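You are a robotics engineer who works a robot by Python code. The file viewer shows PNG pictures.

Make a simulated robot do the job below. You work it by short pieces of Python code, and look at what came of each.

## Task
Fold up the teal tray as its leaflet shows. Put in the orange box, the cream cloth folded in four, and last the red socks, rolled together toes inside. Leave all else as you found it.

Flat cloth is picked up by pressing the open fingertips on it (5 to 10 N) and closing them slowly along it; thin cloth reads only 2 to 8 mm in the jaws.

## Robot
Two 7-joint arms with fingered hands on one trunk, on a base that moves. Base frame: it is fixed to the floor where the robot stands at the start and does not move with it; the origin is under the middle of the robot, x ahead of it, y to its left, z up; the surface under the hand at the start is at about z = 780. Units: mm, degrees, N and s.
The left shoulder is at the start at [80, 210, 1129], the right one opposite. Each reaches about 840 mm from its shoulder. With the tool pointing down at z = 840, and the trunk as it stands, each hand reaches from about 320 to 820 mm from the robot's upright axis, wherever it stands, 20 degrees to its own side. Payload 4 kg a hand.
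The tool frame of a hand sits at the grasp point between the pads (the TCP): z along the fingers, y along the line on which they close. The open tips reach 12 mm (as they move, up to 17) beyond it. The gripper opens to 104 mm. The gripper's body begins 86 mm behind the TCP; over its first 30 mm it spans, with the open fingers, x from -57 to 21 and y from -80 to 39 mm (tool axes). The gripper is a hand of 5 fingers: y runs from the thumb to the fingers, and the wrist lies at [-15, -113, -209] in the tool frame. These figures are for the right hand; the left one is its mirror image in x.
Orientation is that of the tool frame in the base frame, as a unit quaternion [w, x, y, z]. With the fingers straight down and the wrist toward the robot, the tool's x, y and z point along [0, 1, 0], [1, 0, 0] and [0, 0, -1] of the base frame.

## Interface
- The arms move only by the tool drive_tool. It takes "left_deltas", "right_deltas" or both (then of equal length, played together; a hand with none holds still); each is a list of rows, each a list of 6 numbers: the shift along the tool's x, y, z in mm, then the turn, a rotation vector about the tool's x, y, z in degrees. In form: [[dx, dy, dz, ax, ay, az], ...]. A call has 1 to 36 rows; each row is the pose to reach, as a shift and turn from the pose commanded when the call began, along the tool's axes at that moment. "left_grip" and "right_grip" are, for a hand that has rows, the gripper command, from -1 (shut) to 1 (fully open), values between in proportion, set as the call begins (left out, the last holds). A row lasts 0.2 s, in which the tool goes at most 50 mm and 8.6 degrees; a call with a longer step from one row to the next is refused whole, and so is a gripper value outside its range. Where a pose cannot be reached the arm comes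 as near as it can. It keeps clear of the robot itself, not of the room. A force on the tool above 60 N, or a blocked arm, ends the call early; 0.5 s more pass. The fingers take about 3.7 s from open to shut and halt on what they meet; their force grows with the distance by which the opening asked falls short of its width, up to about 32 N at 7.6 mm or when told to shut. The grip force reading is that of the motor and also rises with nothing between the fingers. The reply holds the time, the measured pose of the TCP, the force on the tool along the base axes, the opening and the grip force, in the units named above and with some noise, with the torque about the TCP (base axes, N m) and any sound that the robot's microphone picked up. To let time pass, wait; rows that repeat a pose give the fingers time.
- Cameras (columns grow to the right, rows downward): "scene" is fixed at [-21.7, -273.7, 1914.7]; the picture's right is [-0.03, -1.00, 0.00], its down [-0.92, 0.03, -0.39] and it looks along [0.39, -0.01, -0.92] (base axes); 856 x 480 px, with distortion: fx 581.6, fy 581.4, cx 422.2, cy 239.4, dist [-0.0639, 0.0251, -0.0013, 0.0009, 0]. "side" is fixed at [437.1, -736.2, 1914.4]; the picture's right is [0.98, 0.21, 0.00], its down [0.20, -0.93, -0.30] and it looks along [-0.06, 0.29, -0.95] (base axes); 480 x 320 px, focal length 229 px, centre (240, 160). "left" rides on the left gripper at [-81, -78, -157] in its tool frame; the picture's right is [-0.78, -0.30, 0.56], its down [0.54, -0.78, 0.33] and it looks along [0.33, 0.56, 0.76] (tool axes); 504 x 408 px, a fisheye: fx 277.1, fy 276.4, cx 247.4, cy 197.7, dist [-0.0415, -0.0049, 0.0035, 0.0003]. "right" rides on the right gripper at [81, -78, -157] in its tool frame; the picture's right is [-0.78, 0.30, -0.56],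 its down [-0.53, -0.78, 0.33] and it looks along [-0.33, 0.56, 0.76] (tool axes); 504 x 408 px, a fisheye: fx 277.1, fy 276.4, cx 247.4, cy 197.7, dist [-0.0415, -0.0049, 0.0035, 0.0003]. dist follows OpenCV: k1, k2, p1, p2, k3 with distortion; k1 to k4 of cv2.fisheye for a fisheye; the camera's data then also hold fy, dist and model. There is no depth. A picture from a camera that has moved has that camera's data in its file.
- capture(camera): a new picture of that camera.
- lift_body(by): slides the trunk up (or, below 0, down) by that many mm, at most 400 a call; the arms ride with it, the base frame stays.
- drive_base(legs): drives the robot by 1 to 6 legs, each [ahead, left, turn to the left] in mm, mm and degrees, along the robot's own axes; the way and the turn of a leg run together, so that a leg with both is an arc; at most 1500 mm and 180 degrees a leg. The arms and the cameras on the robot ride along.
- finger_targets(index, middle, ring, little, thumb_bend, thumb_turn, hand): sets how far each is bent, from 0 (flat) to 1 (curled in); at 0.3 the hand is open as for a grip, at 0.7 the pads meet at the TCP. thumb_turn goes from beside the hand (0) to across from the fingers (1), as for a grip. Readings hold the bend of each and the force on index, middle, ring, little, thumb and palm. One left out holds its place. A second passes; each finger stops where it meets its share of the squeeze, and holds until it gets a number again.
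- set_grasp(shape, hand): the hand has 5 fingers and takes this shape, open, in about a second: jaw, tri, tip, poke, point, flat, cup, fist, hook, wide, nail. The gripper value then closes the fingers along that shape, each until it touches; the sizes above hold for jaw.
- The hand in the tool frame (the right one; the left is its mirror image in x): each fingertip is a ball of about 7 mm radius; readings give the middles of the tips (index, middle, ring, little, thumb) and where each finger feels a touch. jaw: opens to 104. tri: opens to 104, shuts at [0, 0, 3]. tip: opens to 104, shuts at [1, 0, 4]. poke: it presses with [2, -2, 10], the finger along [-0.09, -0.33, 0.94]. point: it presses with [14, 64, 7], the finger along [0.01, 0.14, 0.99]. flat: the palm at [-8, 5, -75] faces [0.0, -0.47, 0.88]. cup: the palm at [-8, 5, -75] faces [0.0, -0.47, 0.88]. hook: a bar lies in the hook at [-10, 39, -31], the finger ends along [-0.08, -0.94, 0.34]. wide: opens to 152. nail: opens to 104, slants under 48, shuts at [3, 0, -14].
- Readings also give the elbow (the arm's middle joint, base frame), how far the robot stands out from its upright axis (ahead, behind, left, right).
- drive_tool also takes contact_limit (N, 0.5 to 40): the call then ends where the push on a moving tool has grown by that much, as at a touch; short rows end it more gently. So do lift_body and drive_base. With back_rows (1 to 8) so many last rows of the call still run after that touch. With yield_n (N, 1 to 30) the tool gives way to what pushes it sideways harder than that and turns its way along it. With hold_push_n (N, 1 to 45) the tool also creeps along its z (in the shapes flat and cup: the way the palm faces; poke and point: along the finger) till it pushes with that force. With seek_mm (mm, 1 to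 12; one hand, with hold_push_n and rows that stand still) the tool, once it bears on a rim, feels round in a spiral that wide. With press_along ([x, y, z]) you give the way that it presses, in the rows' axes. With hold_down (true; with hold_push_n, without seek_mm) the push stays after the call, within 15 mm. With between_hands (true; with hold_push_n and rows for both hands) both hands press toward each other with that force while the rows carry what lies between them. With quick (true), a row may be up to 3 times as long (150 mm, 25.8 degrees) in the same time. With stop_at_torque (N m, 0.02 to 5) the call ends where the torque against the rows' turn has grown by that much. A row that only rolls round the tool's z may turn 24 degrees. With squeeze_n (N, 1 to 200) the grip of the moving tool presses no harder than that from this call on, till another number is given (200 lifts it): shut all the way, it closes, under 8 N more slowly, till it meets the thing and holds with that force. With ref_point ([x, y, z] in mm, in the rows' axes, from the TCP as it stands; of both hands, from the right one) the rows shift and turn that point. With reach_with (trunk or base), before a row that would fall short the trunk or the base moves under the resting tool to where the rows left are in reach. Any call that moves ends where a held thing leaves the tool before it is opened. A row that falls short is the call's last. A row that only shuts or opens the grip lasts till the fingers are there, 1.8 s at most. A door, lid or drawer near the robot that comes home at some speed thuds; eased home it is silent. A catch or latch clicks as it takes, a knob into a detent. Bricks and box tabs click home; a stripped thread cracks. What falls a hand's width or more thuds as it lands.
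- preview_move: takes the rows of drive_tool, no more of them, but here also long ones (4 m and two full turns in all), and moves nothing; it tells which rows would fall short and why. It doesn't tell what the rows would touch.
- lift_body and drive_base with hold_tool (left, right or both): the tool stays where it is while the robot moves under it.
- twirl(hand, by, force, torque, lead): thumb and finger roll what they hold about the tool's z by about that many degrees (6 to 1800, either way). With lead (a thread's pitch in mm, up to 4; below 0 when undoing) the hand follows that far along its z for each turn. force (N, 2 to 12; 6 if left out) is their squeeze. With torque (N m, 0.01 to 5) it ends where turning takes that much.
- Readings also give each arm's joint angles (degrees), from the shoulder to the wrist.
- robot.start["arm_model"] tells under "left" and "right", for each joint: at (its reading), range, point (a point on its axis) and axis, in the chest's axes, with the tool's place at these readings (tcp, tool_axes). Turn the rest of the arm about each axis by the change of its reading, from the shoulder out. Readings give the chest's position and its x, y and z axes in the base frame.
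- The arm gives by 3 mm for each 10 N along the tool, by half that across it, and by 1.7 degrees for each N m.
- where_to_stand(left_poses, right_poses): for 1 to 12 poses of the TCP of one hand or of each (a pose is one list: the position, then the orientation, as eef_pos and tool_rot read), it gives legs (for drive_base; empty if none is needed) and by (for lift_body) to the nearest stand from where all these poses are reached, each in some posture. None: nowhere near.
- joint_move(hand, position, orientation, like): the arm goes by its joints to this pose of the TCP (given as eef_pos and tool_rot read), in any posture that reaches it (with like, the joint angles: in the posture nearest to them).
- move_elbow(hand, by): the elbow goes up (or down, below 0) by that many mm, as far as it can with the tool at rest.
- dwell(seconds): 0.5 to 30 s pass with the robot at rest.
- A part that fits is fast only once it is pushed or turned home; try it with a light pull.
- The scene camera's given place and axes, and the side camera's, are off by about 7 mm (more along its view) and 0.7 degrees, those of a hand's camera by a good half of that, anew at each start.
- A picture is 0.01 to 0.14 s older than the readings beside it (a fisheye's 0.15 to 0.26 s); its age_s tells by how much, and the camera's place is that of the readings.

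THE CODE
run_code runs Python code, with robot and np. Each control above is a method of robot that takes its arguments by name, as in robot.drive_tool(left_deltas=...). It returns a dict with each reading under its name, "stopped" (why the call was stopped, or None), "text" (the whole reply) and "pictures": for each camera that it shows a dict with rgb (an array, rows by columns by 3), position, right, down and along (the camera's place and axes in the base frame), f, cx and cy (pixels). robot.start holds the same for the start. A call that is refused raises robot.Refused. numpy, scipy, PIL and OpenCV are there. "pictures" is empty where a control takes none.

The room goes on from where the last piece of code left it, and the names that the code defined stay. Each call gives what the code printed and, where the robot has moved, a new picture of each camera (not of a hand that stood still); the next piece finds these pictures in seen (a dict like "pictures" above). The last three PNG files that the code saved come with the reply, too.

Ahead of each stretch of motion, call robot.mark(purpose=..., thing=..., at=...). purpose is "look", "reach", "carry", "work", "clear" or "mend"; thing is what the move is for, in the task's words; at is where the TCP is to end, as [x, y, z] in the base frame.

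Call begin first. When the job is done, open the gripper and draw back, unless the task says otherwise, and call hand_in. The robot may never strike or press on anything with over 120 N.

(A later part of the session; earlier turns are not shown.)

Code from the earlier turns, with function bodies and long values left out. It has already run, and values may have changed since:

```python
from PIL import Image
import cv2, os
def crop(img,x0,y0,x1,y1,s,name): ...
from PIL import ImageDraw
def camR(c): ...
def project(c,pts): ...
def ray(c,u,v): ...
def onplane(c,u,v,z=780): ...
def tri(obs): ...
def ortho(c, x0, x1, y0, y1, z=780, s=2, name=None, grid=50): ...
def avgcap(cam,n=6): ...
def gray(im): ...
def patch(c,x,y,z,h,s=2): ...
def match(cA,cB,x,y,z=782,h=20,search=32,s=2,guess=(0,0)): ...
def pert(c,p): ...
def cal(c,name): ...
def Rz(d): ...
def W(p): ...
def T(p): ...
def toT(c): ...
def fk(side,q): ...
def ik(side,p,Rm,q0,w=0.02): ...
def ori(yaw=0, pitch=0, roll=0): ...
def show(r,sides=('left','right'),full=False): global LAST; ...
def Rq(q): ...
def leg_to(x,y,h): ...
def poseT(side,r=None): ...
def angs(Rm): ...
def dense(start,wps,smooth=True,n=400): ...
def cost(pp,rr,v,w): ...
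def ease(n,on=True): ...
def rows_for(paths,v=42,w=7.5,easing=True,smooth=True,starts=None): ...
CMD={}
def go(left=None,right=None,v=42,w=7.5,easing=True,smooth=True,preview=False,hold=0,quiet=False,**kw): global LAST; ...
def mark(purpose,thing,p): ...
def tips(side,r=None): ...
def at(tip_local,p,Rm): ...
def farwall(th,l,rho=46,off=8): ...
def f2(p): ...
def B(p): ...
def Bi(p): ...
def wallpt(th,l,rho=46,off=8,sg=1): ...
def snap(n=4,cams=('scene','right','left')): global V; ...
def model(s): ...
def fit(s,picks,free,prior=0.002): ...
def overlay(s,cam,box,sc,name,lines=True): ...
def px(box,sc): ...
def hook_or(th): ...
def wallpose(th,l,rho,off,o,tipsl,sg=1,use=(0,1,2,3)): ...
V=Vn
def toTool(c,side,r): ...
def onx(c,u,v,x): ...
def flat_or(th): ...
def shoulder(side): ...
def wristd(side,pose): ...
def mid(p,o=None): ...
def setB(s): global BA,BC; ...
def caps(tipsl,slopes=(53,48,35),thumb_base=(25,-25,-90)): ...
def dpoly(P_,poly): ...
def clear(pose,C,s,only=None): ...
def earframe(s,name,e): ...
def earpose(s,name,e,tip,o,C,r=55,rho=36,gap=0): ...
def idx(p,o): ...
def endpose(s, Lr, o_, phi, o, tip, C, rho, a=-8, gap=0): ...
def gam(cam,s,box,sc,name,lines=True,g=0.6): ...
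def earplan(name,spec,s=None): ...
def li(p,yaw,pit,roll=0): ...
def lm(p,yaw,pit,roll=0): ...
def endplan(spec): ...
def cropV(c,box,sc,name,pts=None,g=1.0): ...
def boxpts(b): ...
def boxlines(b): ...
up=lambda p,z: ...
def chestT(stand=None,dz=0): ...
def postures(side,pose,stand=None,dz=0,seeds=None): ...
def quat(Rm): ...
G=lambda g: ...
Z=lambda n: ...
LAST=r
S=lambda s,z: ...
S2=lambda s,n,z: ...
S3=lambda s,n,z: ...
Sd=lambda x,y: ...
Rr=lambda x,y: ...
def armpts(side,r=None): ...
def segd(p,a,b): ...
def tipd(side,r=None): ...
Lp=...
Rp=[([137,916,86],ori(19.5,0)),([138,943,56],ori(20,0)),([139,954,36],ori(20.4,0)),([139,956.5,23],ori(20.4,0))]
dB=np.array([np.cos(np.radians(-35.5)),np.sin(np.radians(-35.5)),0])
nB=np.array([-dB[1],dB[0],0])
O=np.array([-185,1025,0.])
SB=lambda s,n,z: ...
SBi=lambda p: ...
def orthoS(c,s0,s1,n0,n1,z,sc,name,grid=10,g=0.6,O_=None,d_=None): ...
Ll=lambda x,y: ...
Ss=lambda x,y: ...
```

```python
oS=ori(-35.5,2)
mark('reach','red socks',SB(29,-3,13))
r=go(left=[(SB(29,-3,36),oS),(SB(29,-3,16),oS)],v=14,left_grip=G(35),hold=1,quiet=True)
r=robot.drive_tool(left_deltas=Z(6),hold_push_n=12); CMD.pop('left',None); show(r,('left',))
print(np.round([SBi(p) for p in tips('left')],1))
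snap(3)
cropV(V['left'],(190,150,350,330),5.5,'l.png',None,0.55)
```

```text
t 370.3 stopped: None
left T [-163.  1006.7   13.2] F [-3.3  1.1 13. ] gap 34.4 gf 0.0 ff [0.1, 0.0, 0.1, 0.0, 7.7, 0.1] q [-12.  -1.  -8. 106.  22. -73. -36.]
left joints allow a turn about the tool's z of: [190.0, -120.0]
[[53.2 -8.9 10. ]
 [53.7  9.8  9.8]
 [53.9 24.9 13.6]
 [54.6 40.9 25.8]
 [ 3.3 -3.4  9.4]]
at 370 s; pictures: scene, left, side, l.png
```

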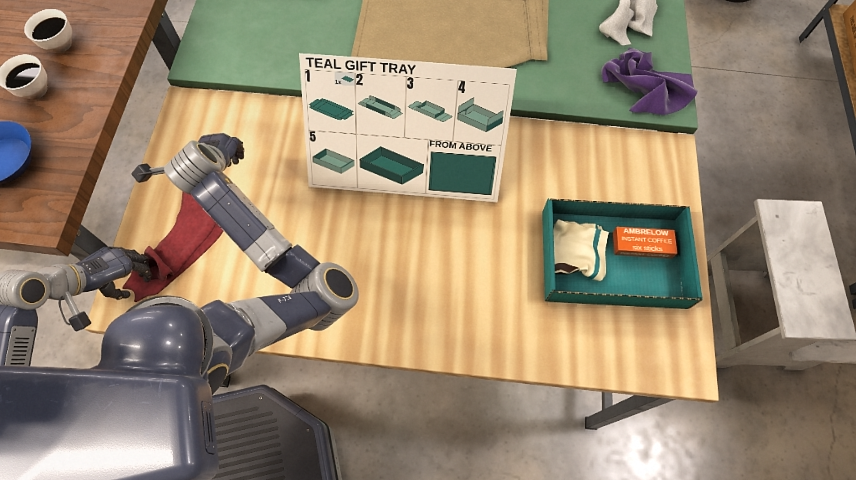

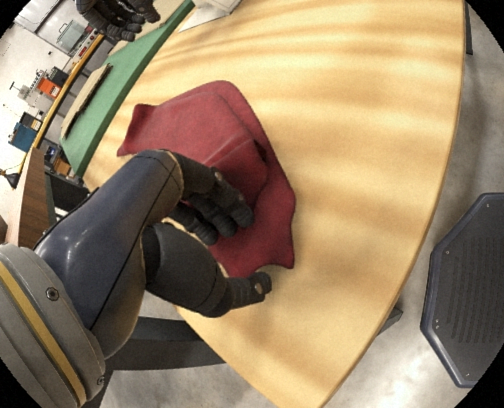

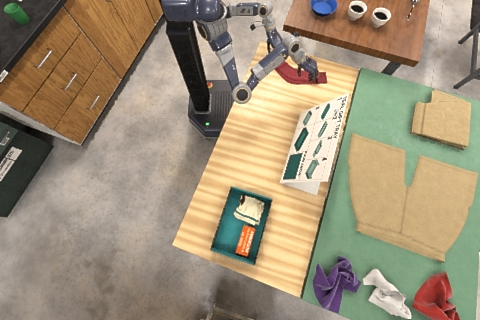

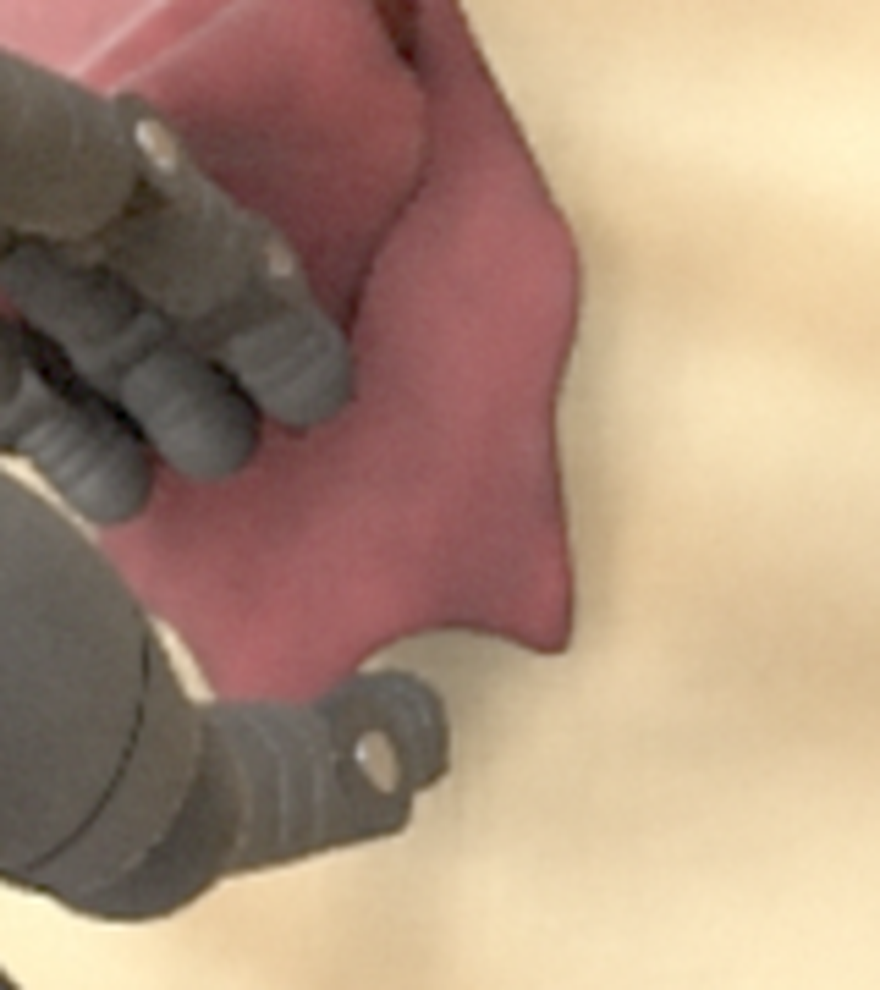

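```python
mark('work','red socks',SB(40,-3,13))
sh=[min(1,(i+1)/7)*10 for i in range(10)]
r=robot.drive_tool(left_deltas=[[0,s,0,0.7,0,0] for s in sh],hold_push_n=12,left_grip=-1,squeeze_n=7); show(r,('left',))
print(np.round([SBi(p) for p in tips('left')],1),tipd('left'))
snap(3)
cropV(V['left'],(190,150,350,330),5.5,'l.png',None,0.55)
cropV(V['scene'],(105,235,195,315),10,'s.png',None,0.6)
```

```text
t 372.8 stopped: None
left T [-153.8 1000.5   13.5] F [-1.6  1.7 11.9] gap 0.0 gf 7.0 ff [0.0, 0.0, 0.1, 0.1, 0.0, 0.1] q [-12.   1.  -9. 105.  21. -73. -34.]
left joints allow a turn about the tool's z of: [190.0, -120.0]
[[45.4 -8.4  9.9]
 [38.  10.1  9.5]
 [39.6 26.  13.5]
 [40.9 40.1 26. ]
 [36.8 -1.9  9.2]] [10.7 12.1 28.3]
at 373 s; pictures: scene, left, side, l.png, s.png
```

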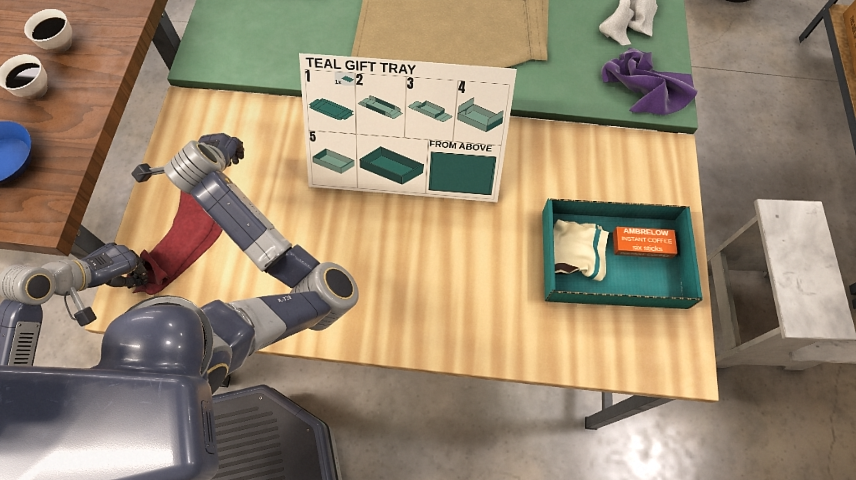

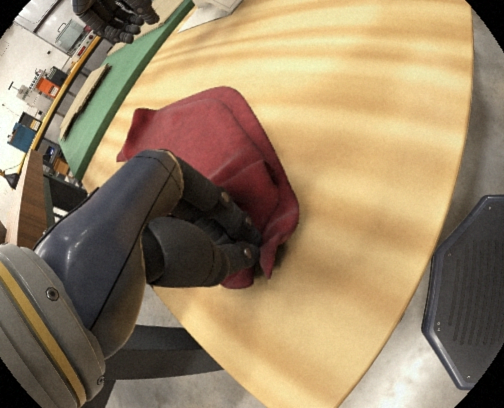

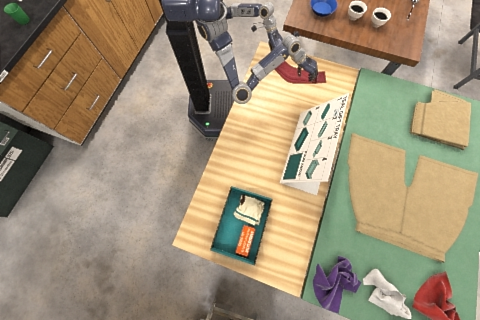

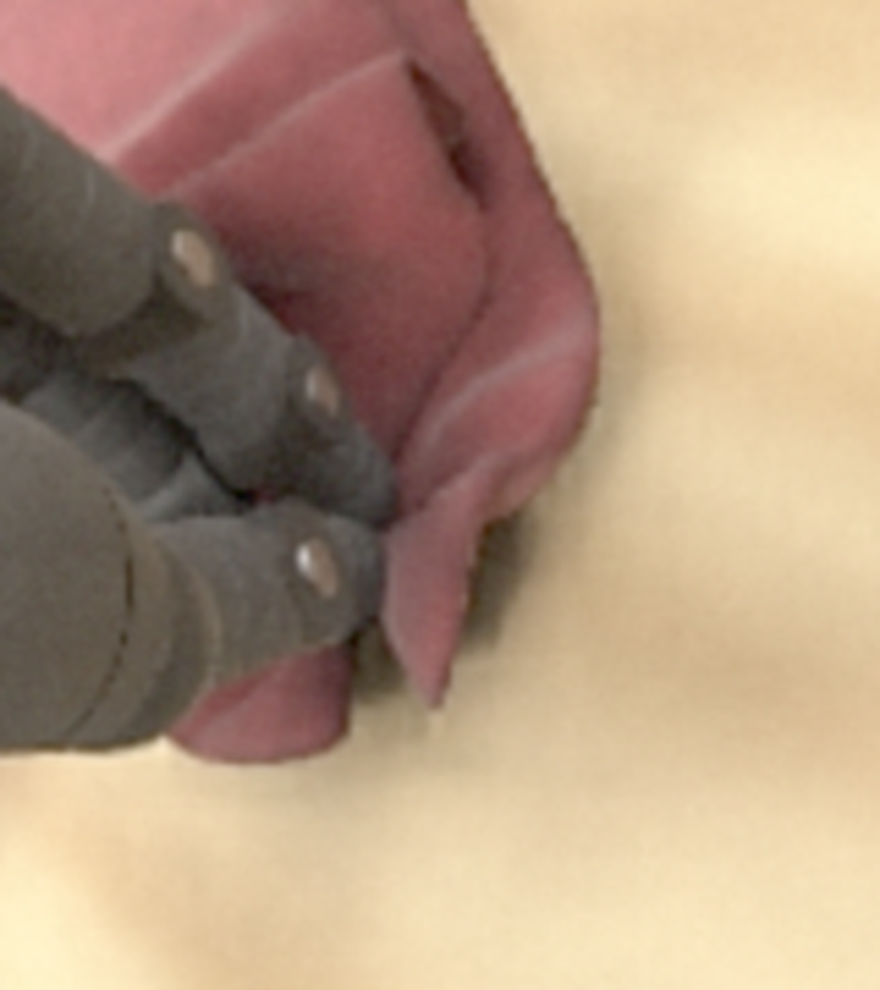

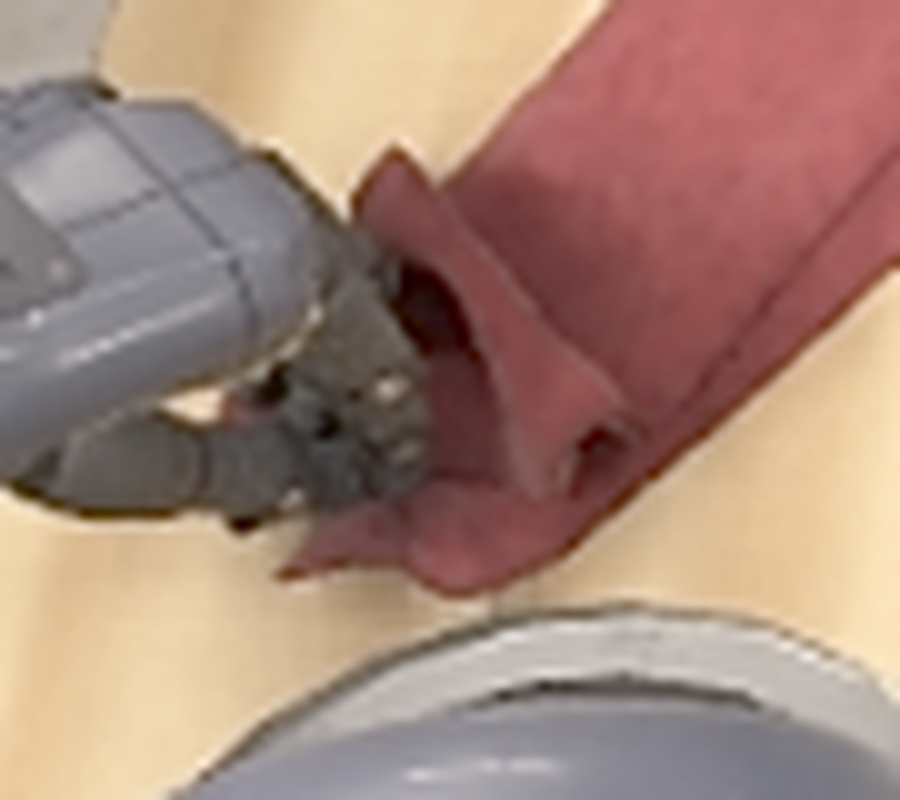

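```python
mark('mend','red socks',SB(68,-3,13))
r=go(left=[(SB(40,-3,26),ori(-35.5,1)),(SB(48,-3,46),ori(-35.5,0)),(SB(66,-3,52),ori(-35.5,0))],v=14,left_grip=G(76),hold=3)
print(np.round([SBi(p) for p in tips('left')],1))
snap(5)
orthoS(V['left'],-20,160,-70,70,4,5.5,'o1.png')
orthoS(V['scene'],-20,160,-70,70,4,5.5,'o2.png')
cropV(V['left'],(190,150,350,330),5.5,'l.png',None,0.55)
```

```text
t 374.5 stopped: None
left T [-134.8  983.8   46.3] F [-2.7  0.5  1.8] gap 77.4 gf 0.0 ff [0.0, 0.1, 0.1, 0.0, 0.0, 0.0] q [-15.  10. -11. 104.  19. -81. -26.]
left joints allow a turn about the tool's z of: [180.0, -220.0]
[[109.4 -10.2  41.9]
 [109.8   6.5  41.9]
 [111.6  22.8  46.2]
 [109.7  37.5  57.9]
 [ 18.8  -4.1  43.2]]
at 375 s; pictures: scene, left, side, o1.png, o2.png, l.png
```

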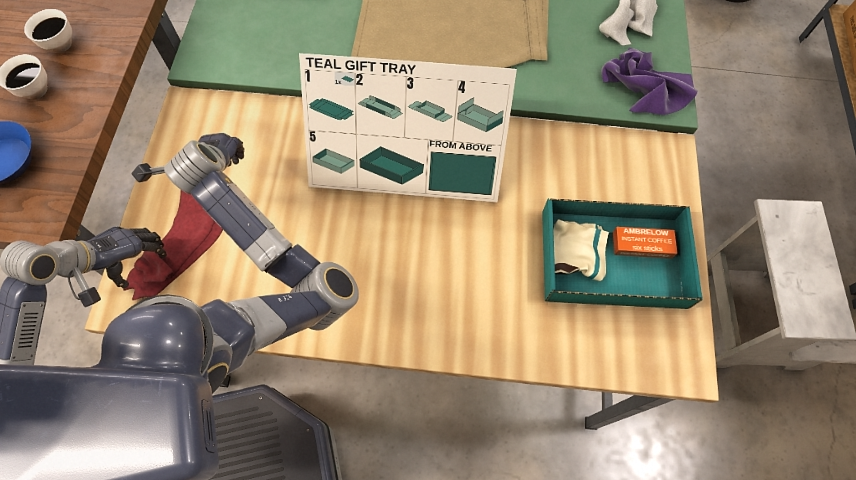

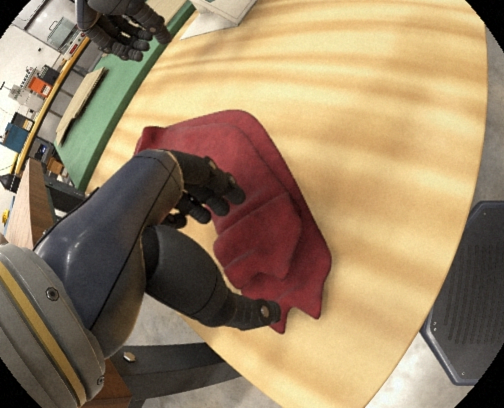

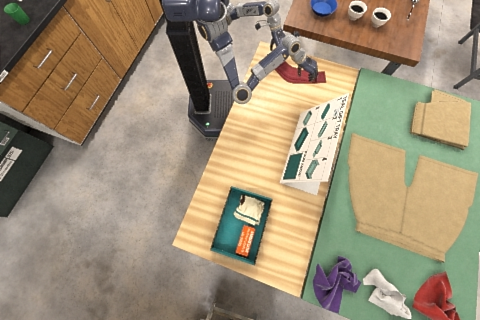

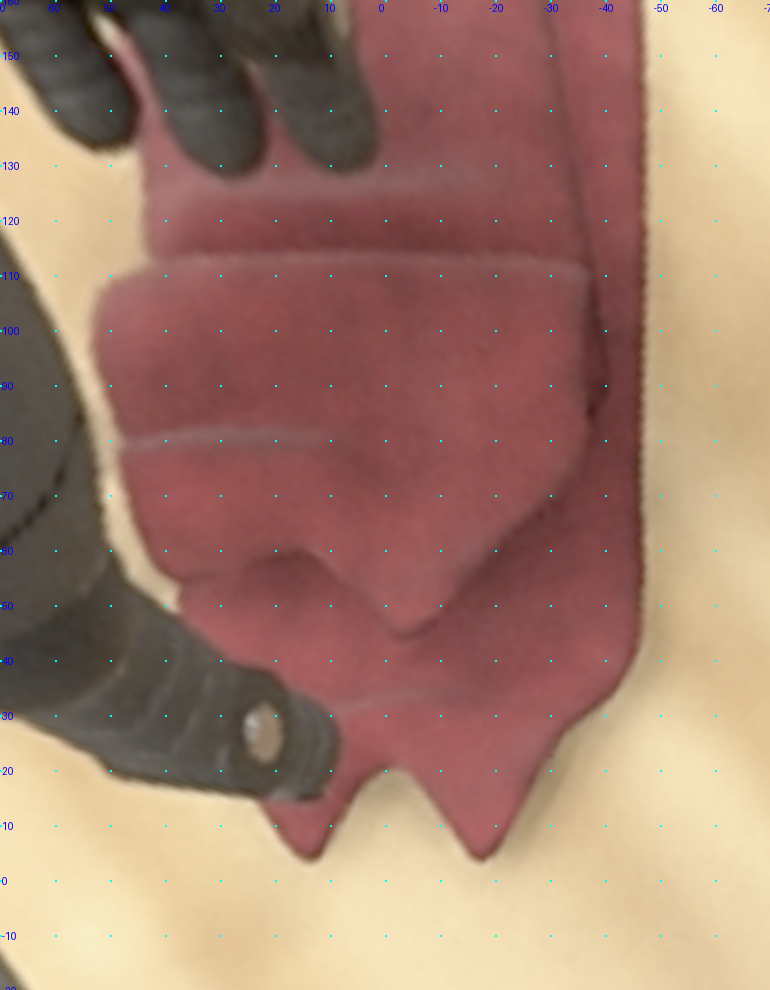

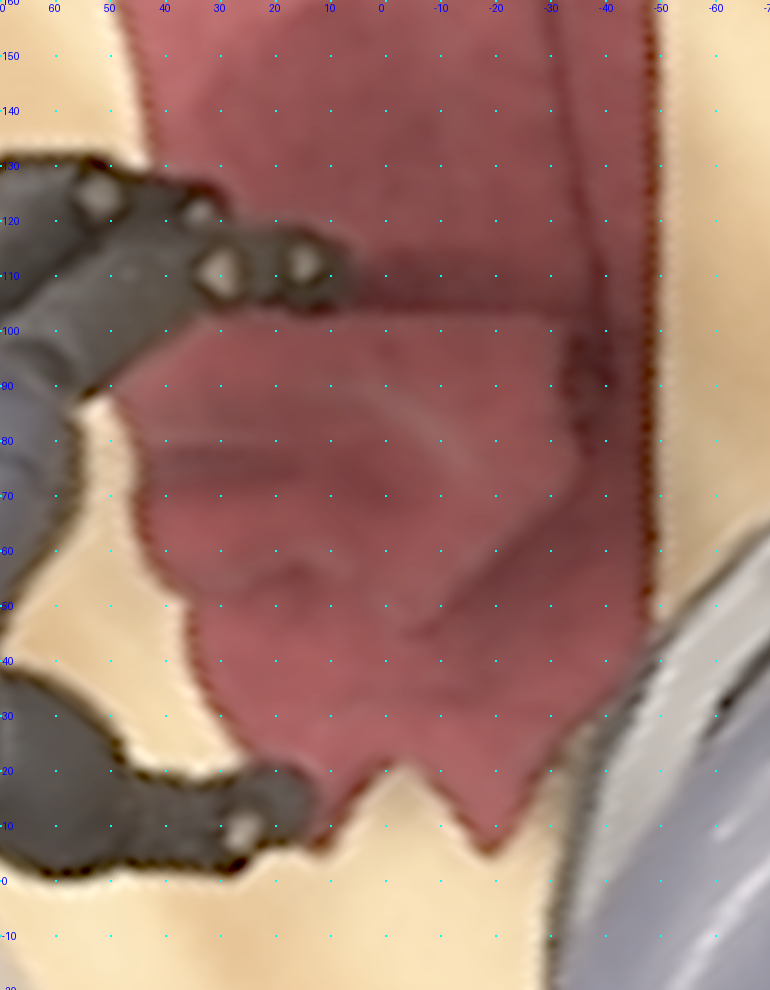

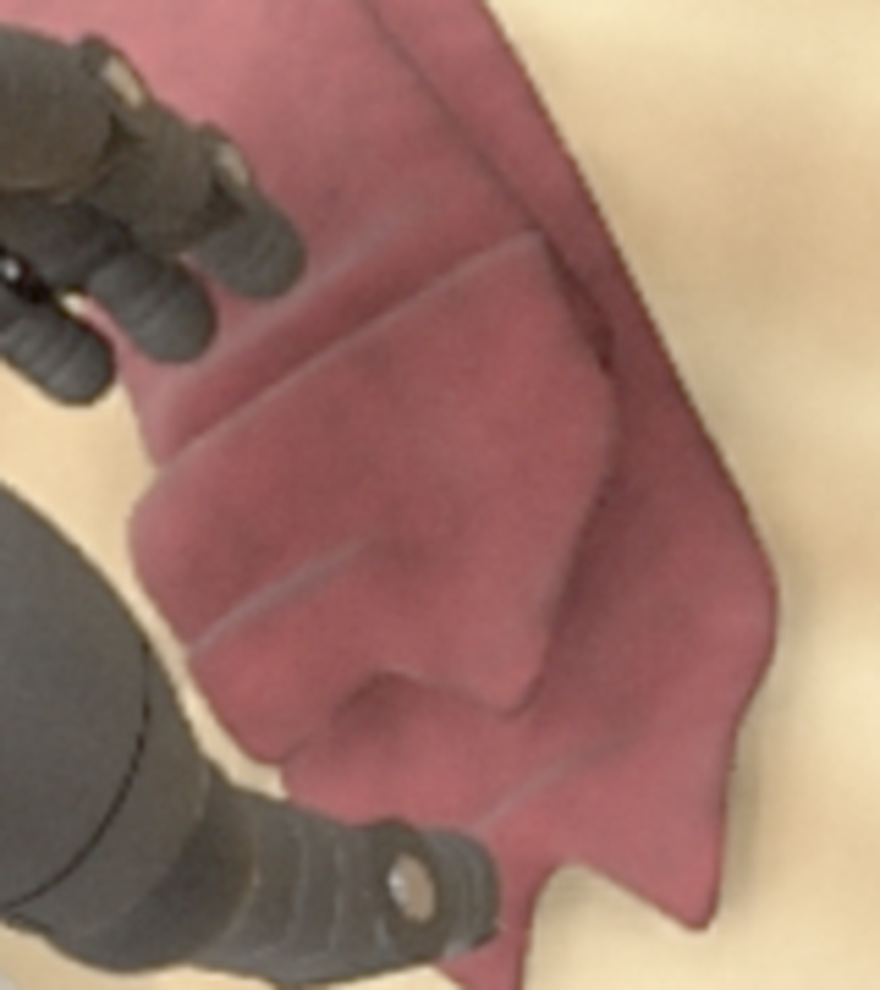

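```python
oS=ori(-35.5,1)
r=go(left=[(SB(76,-2,34),oS),(SB(76,-2,17),oS)],v=12,quiet=True)
r=robot.drive_tool(left_deltas=Z(5),hold_push_n=11); CMD.pop('left',None); show(r,('left',))
print(np.round([SBi(p) for p in tips('left')],1))
mark('work','red socks',SB(100,-2,13))
sh=[min(1,(i+1)/13)*24 for i in range(18)]
r=robot.drive_tool(left_deltas=[[0,s,0,0,0,0] for s in sh],hold_push_n=10,left_grip=-1,squeeze_n=7); show(r,('left',))
print(np.round([SBi(p) for p in tips('left')],1),tipd('left'))
snap(4)
cropV(V['left'],(180,150,350,330),5.5,'l.png',None,0.55)
cropV(V['scene'],(115,225,205,305),10,'s.png',None,0.6)
```

```text
t 377.3 stopped: None
left T [-125.5  979.3   13.6] F [-1.3 -1.1 11.2] gap 75.8 gf 0.2 ff [0.0, 0.0, 0.0, 0.0, 0.0, 0.0] q [-15.   8. -11.  99.  20. -72. -29.]
left joints allow a turn about the tool's z of: [180.0, -210.0]
[[119.7  -8.6  10.7]
 [120.    8.1  10.8]
 [121.7  24.4  15.1]
 [119.5  39.2  26.7]
 [ 30.4  -2.6  10.1]]
t 381.0 stopped: None
left T [-105.6  964.5   14.1] F [-1.3  3.  11.6] gap 3.1 gf 7.0 ff [0.1, 0.1, 0.0, 0.0, 0.1, 0.0] q [-17.  12. -12.  94.  19. -72. -26.]
left joints allow a turn about the tool's z of: [170.0, -200.0]
[[108.3  -8.5   9.7]
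 [107.9   8.4  10. ]
 [102.4  23.9  14.3]
 [105.   40.   26.6]
 [ 89.6  -1.9  11.2]] [19.9 21.  28.9]
at 381 s; pictures: scene, left, side, l.png, s.png
```

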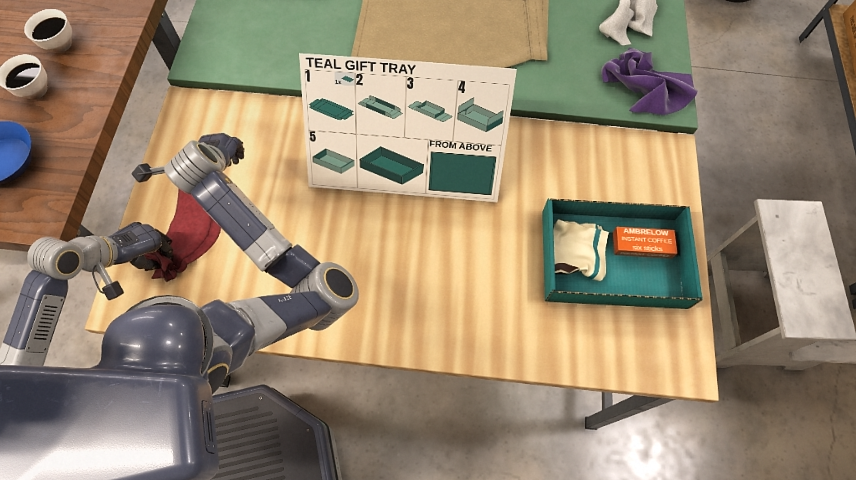

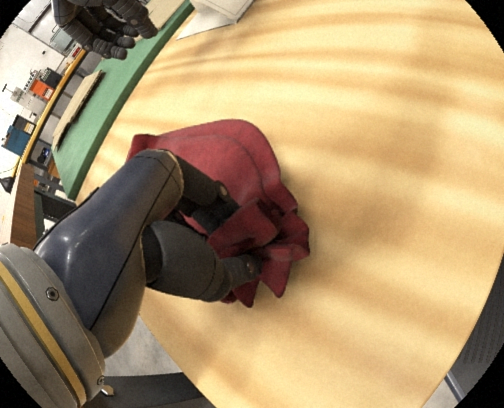

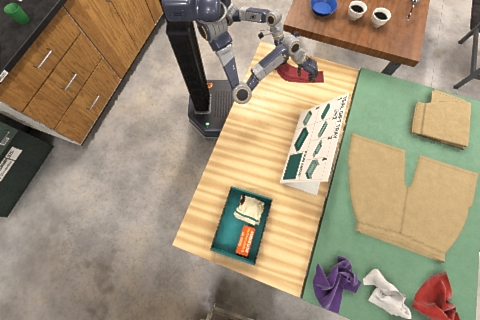

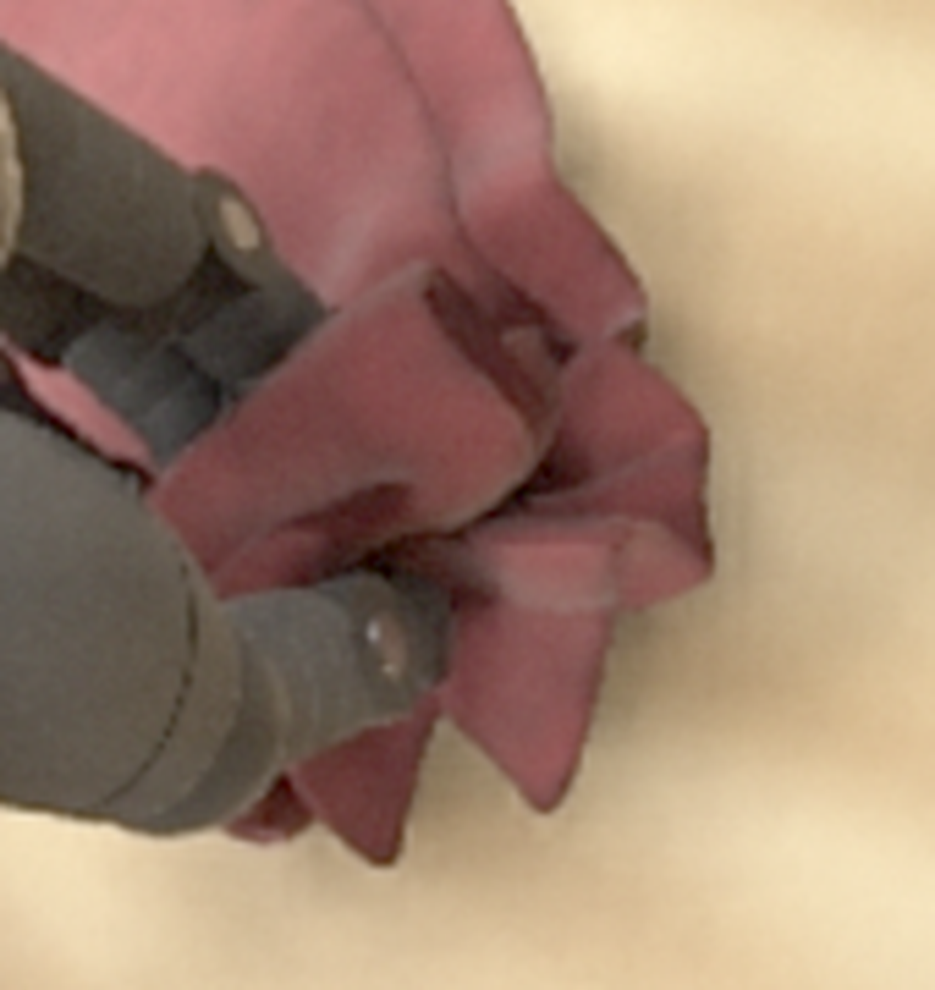

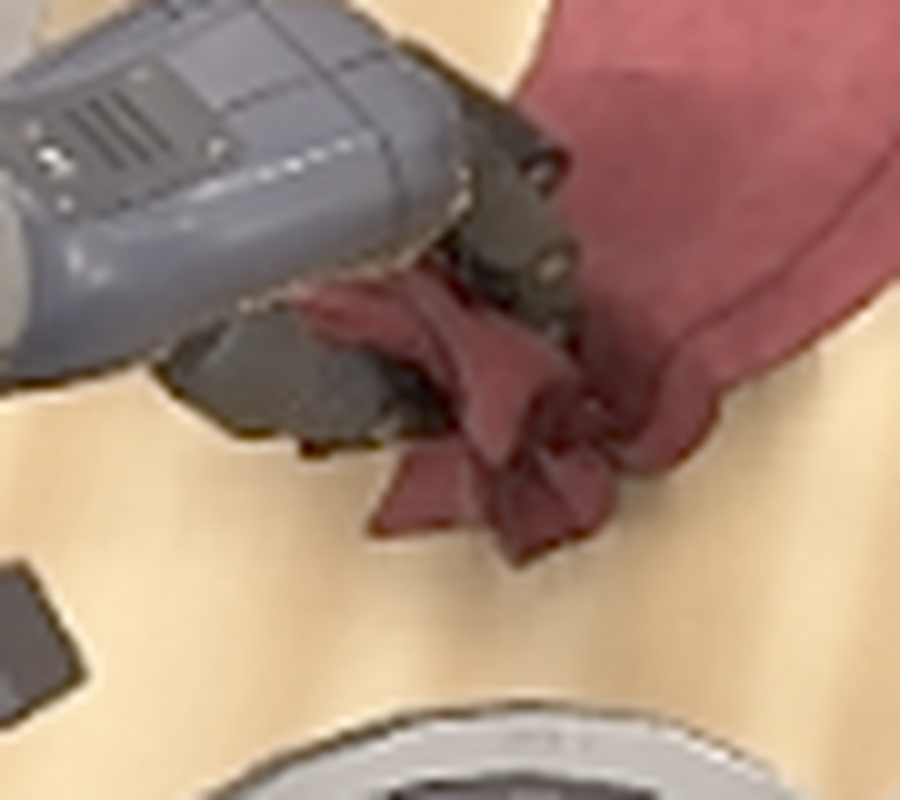

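```python
oB=lambda p,y=-35.5: ori(y,p)
Lp=[(SB(104,-2,26),oB(-14)),(SB(114,-2,33),oB(-32)),(SB(126,-2,33),oB(-50))]
go(left=Lp,preview=True)
for dz in(0,60,120,180):
    st=(*chestT()[0][:2],20.2)
    print(dz,[postures('left',P,st,dz,seeds=[LAST['left_joint angles']])[0][:3] for P in(Lp[-1],(SB(150,-2,40),oB(-65)))])
print(np.round(armpts('right')))
```

```text
9 rows; every row is in reach
left fingertips at the last pose, as now bent (base frame): [[456.0, 234.0, 800.0], [467.0, 247.0, 800.0], [478.0, 258.0, 807.0], [497.0, 263.0, 813.0], [452.0, 247.0, 815.0]]
0 [(array([ -34.,   58.,  -18.,   32.,   12., -101.,  -12.]), np.float64(0.0), 14), (array([-41.,  73., -19.,   2.,  12., -95., -14.]), np.float64(27.6), 0)]
60 [(array([-36.,  59., -18.,  18.,  13., -89., -13.]), np.float64(0.0), 16), (array([-41.,  68., -19.,   2.,  12., -86., -13.]), np.float64(38.9), 0)]
120 [(array([-39.,  61., -18.,   2.,  14., -74., -15.]), np.float64(7.5), 0), (array([-41.,  63., -19.,   2.,  12., -78., -12.]), np.float64(53.1), 0)]
180 [(array([-39.,  56., -18.,   2.,  14., -64., -14.]), np.float64(25.6), 0), (array([-41.,  58., -20.,   2.,  12., -68., -12.]), np.float64(70.1), 0)]
[[-372.  694.  490.]
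 [-372.  694.  420.]
 [-316.  661.  356.]
 [-201.  572.  204.]
 [-162.  647.  253.]
 [ -49.  798.  330.]
 [  -8.  809.  275.]]
at 381 s; pictures: scene, side
```

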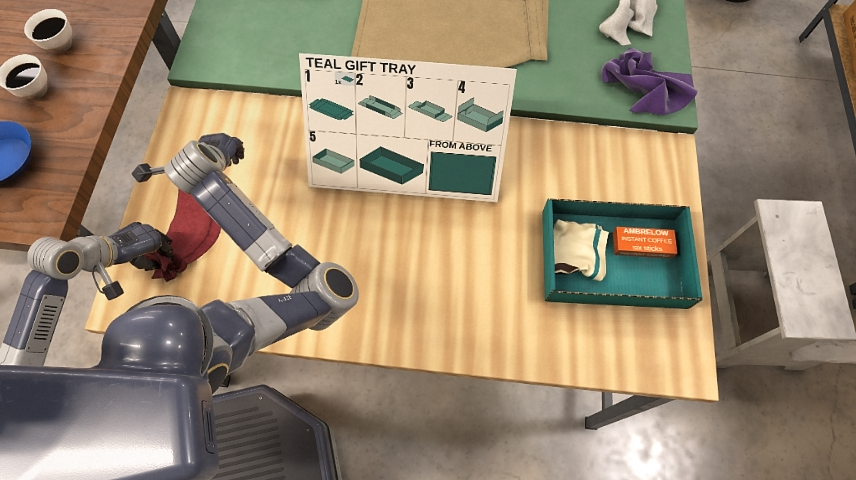

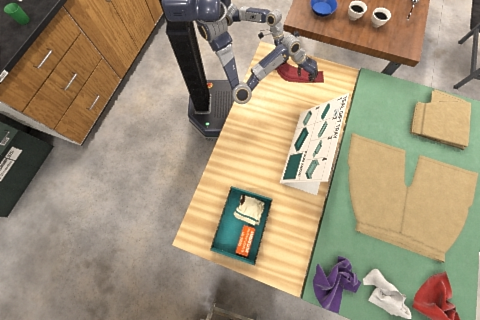

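```python
mark('work','red socks',SB(126,-2,33))
r=robot.drive_tool(left_deltas=[[0,0,-1,0,0,0],[0,0,-2.5,0,0,0]],left_grip=-1,squeeze_n=15); CMD.clear()
Rp=[([40,770,112],ori(30,0)),([15,715,90],ori(50,0)),([5,695,72],ori(64,0))]
r=go(left=Lp,right=Rp,preview=True)
if 'every row' in r['text']:
    r=go(left=Lp,right=Rp,v=25,w=6); print(np.round([SBi(p) for p in tips('left')],1),tipd('left'))
    snap(4)
    cropV(V['left'],(180,150,350,330),5.5,'l.png',None,0.55)
    cropV(V['right'],(0,60,240,280),4,'r.png',None,0.55)
    cropV(V['scene'],(125,210,225,300),9,'s.png',None,0.6)
```

```text
9 rows; every row is in reach
left fingertips at the last pose, as now bent (base frame): [[456.0, 234.0, 802.0], [467.0, 246.0, 802.0], [478.0, 258.0, 809.0], [497.0, 263.0, 815.0], [453.0, 247.0, 817.0]]
right fingertips at the last pose, as now bent (base frame): [[519.0, -1.0, 848.0], [533.0, -11.0, 849.0], [548.0, -20.0, 852.0], [560.0, -26.0, 864.0], [495.0, -47.0, 849.0]]
t 384.6 stopped: None
left T [-84.  950.5  31.5] F [-0.5 -0.5  3.5] gap 2.9 gf 14.6 ff [0.1, 0.0, 0.0, 0.0, 0.1, 0.0] q [ -34.   57.  -18.   33.   12. -102.  -12.]
right T [  4.4 695.   71.8] F [0.  2.6 2. ] gap 36.9 gf 0.0 ff [0.1, 0.0, 0.1, 0.1, 0.0, 0.0] q [ 88.  45. -77.  94.  72. -76. -48.]
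left joints allow a turn about the tool's z of: [30.0, -70.0]
right joints allow a turn about the tool's z of: [130.0, -150.0]
[[127.4  -7.4  22. ]
 [128.9   9.3  22.2]
 [127.4  25.   29.6]
 [138.8  41.   35.3]
 [117.9  -0.5  35.8]] [18.1 20.1 27.9]
at 385 s; pictures: scene, right, left, side, l.png, r.png, s.png
```

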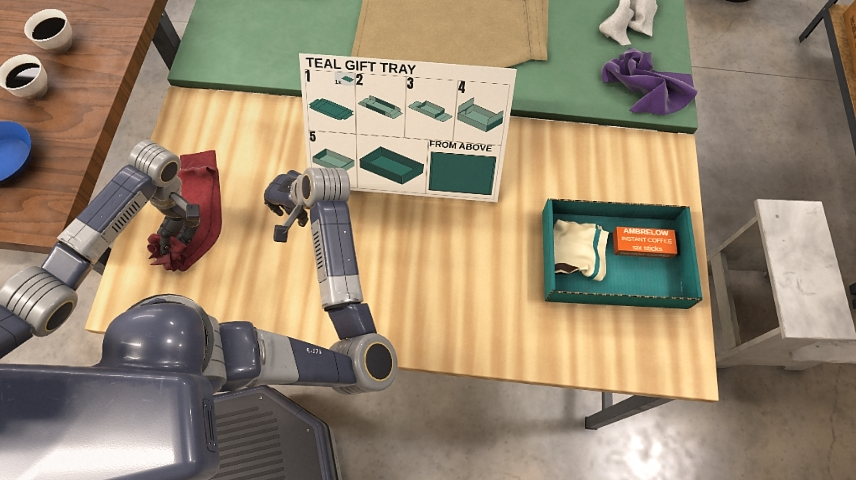

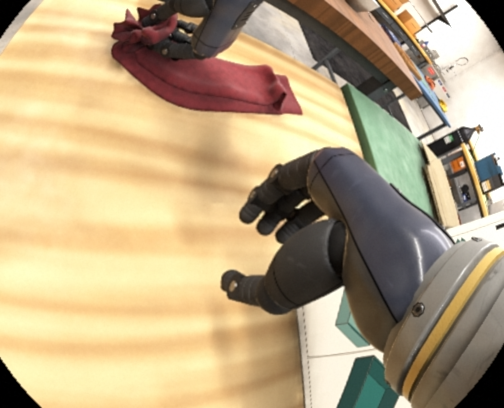

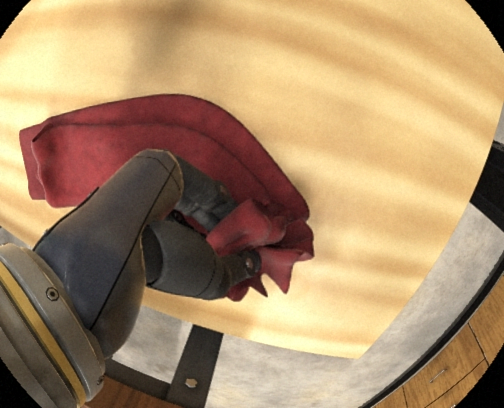

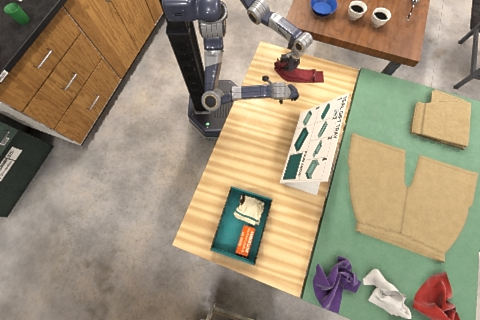

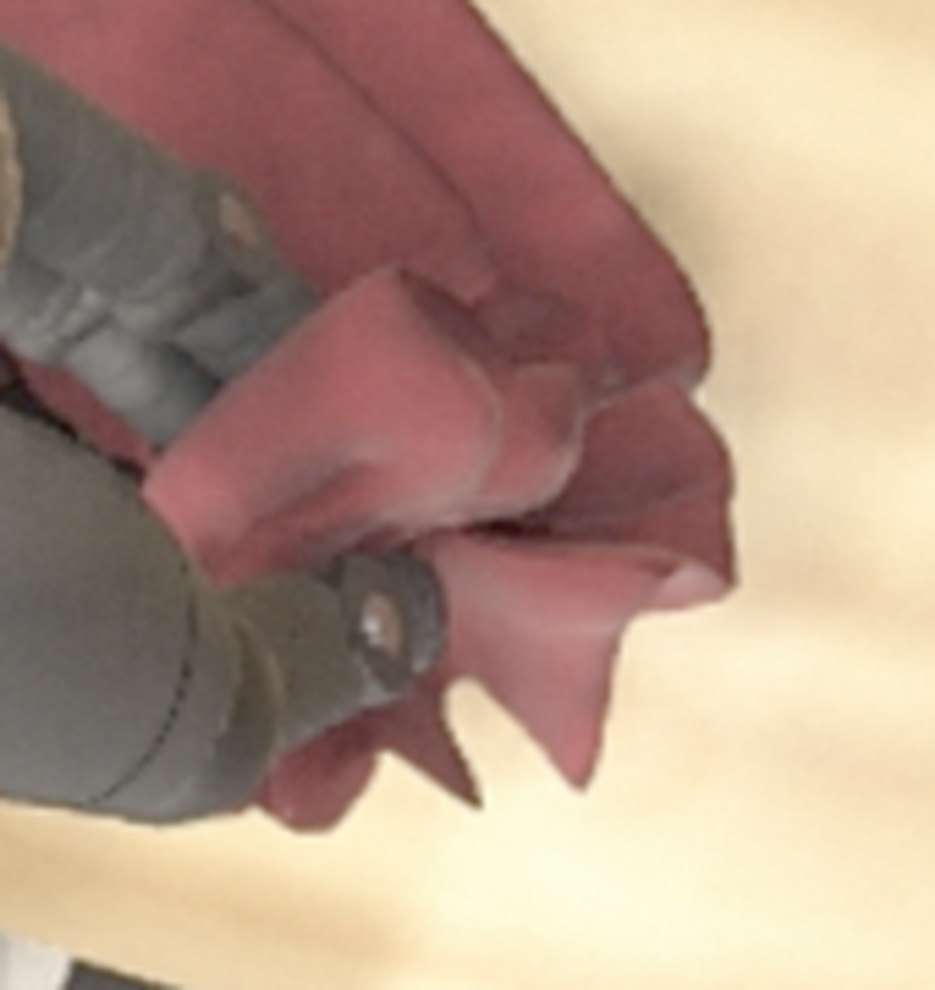

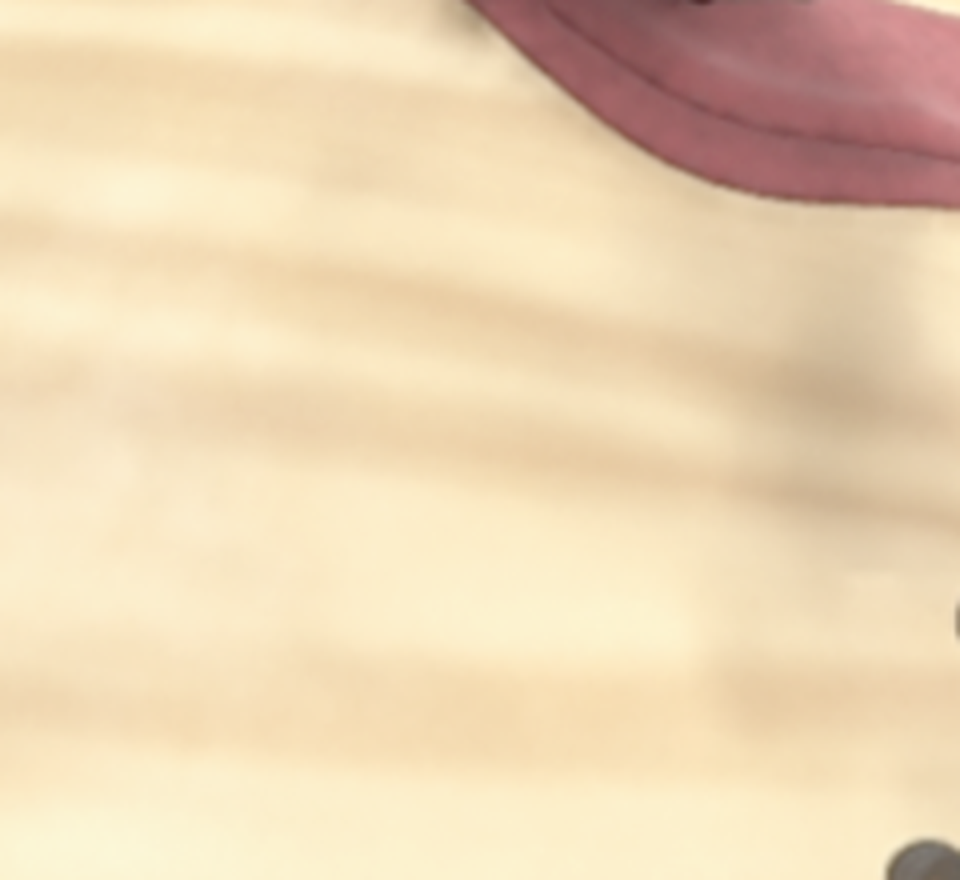

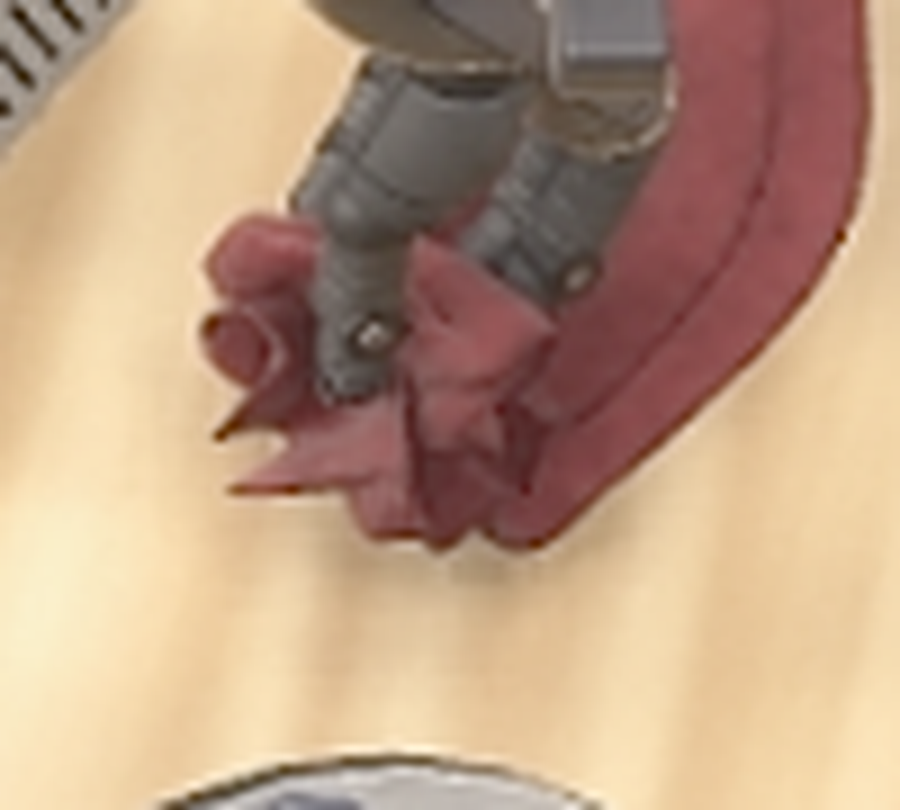

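```python
snap(8)
cropV(V['right'],(95,0,225,100),8,'r.png',[[SB(s,-45,0)] for s in(80,100,120,140,160,180)]+[[SB(100,-45,z)] for z in(20,40)],0.55)
orthoS(V['left'],60,420,-110,230,4,2.8,'o1.png',20)
Ll=lambda x,y:(V['left'],180+x/5.5-.5,150+y/5.5-.5); Ss=lambda x,y:(V['scene'],125+x/9-.5,210+y/9-.5)
for n,L in [('A ridge R',[Ll(398,268),Ss(553,325)]),('B tip R',[Ll(580,790),Ss(228,490)]),('B tip L',[Ll(480,805),Ss(213,438)]),('B side R',[Ll(735,585),Ss(370,538)]),('B low',[Ll(708,350),Ss(520,548)])]:
    p,e=tri(L); print(n,np.round(SBi(p),1),np.round(e,1))
```

```text
A ridge R [156.7 -34.4  47.3] [0.3 0.3]
B tip R [79.9 -4.2 37.7] [0.6 0.6]
B tip L [85.6  8.3 38.4] [0.6 0.6]
B side R [ 95.  -37.2  34.7] [0.1 0.1]
B low [115.2 -48.7  10.4] [2.2 2.2]
at 385 s; pictures: r.png, o1.png
```

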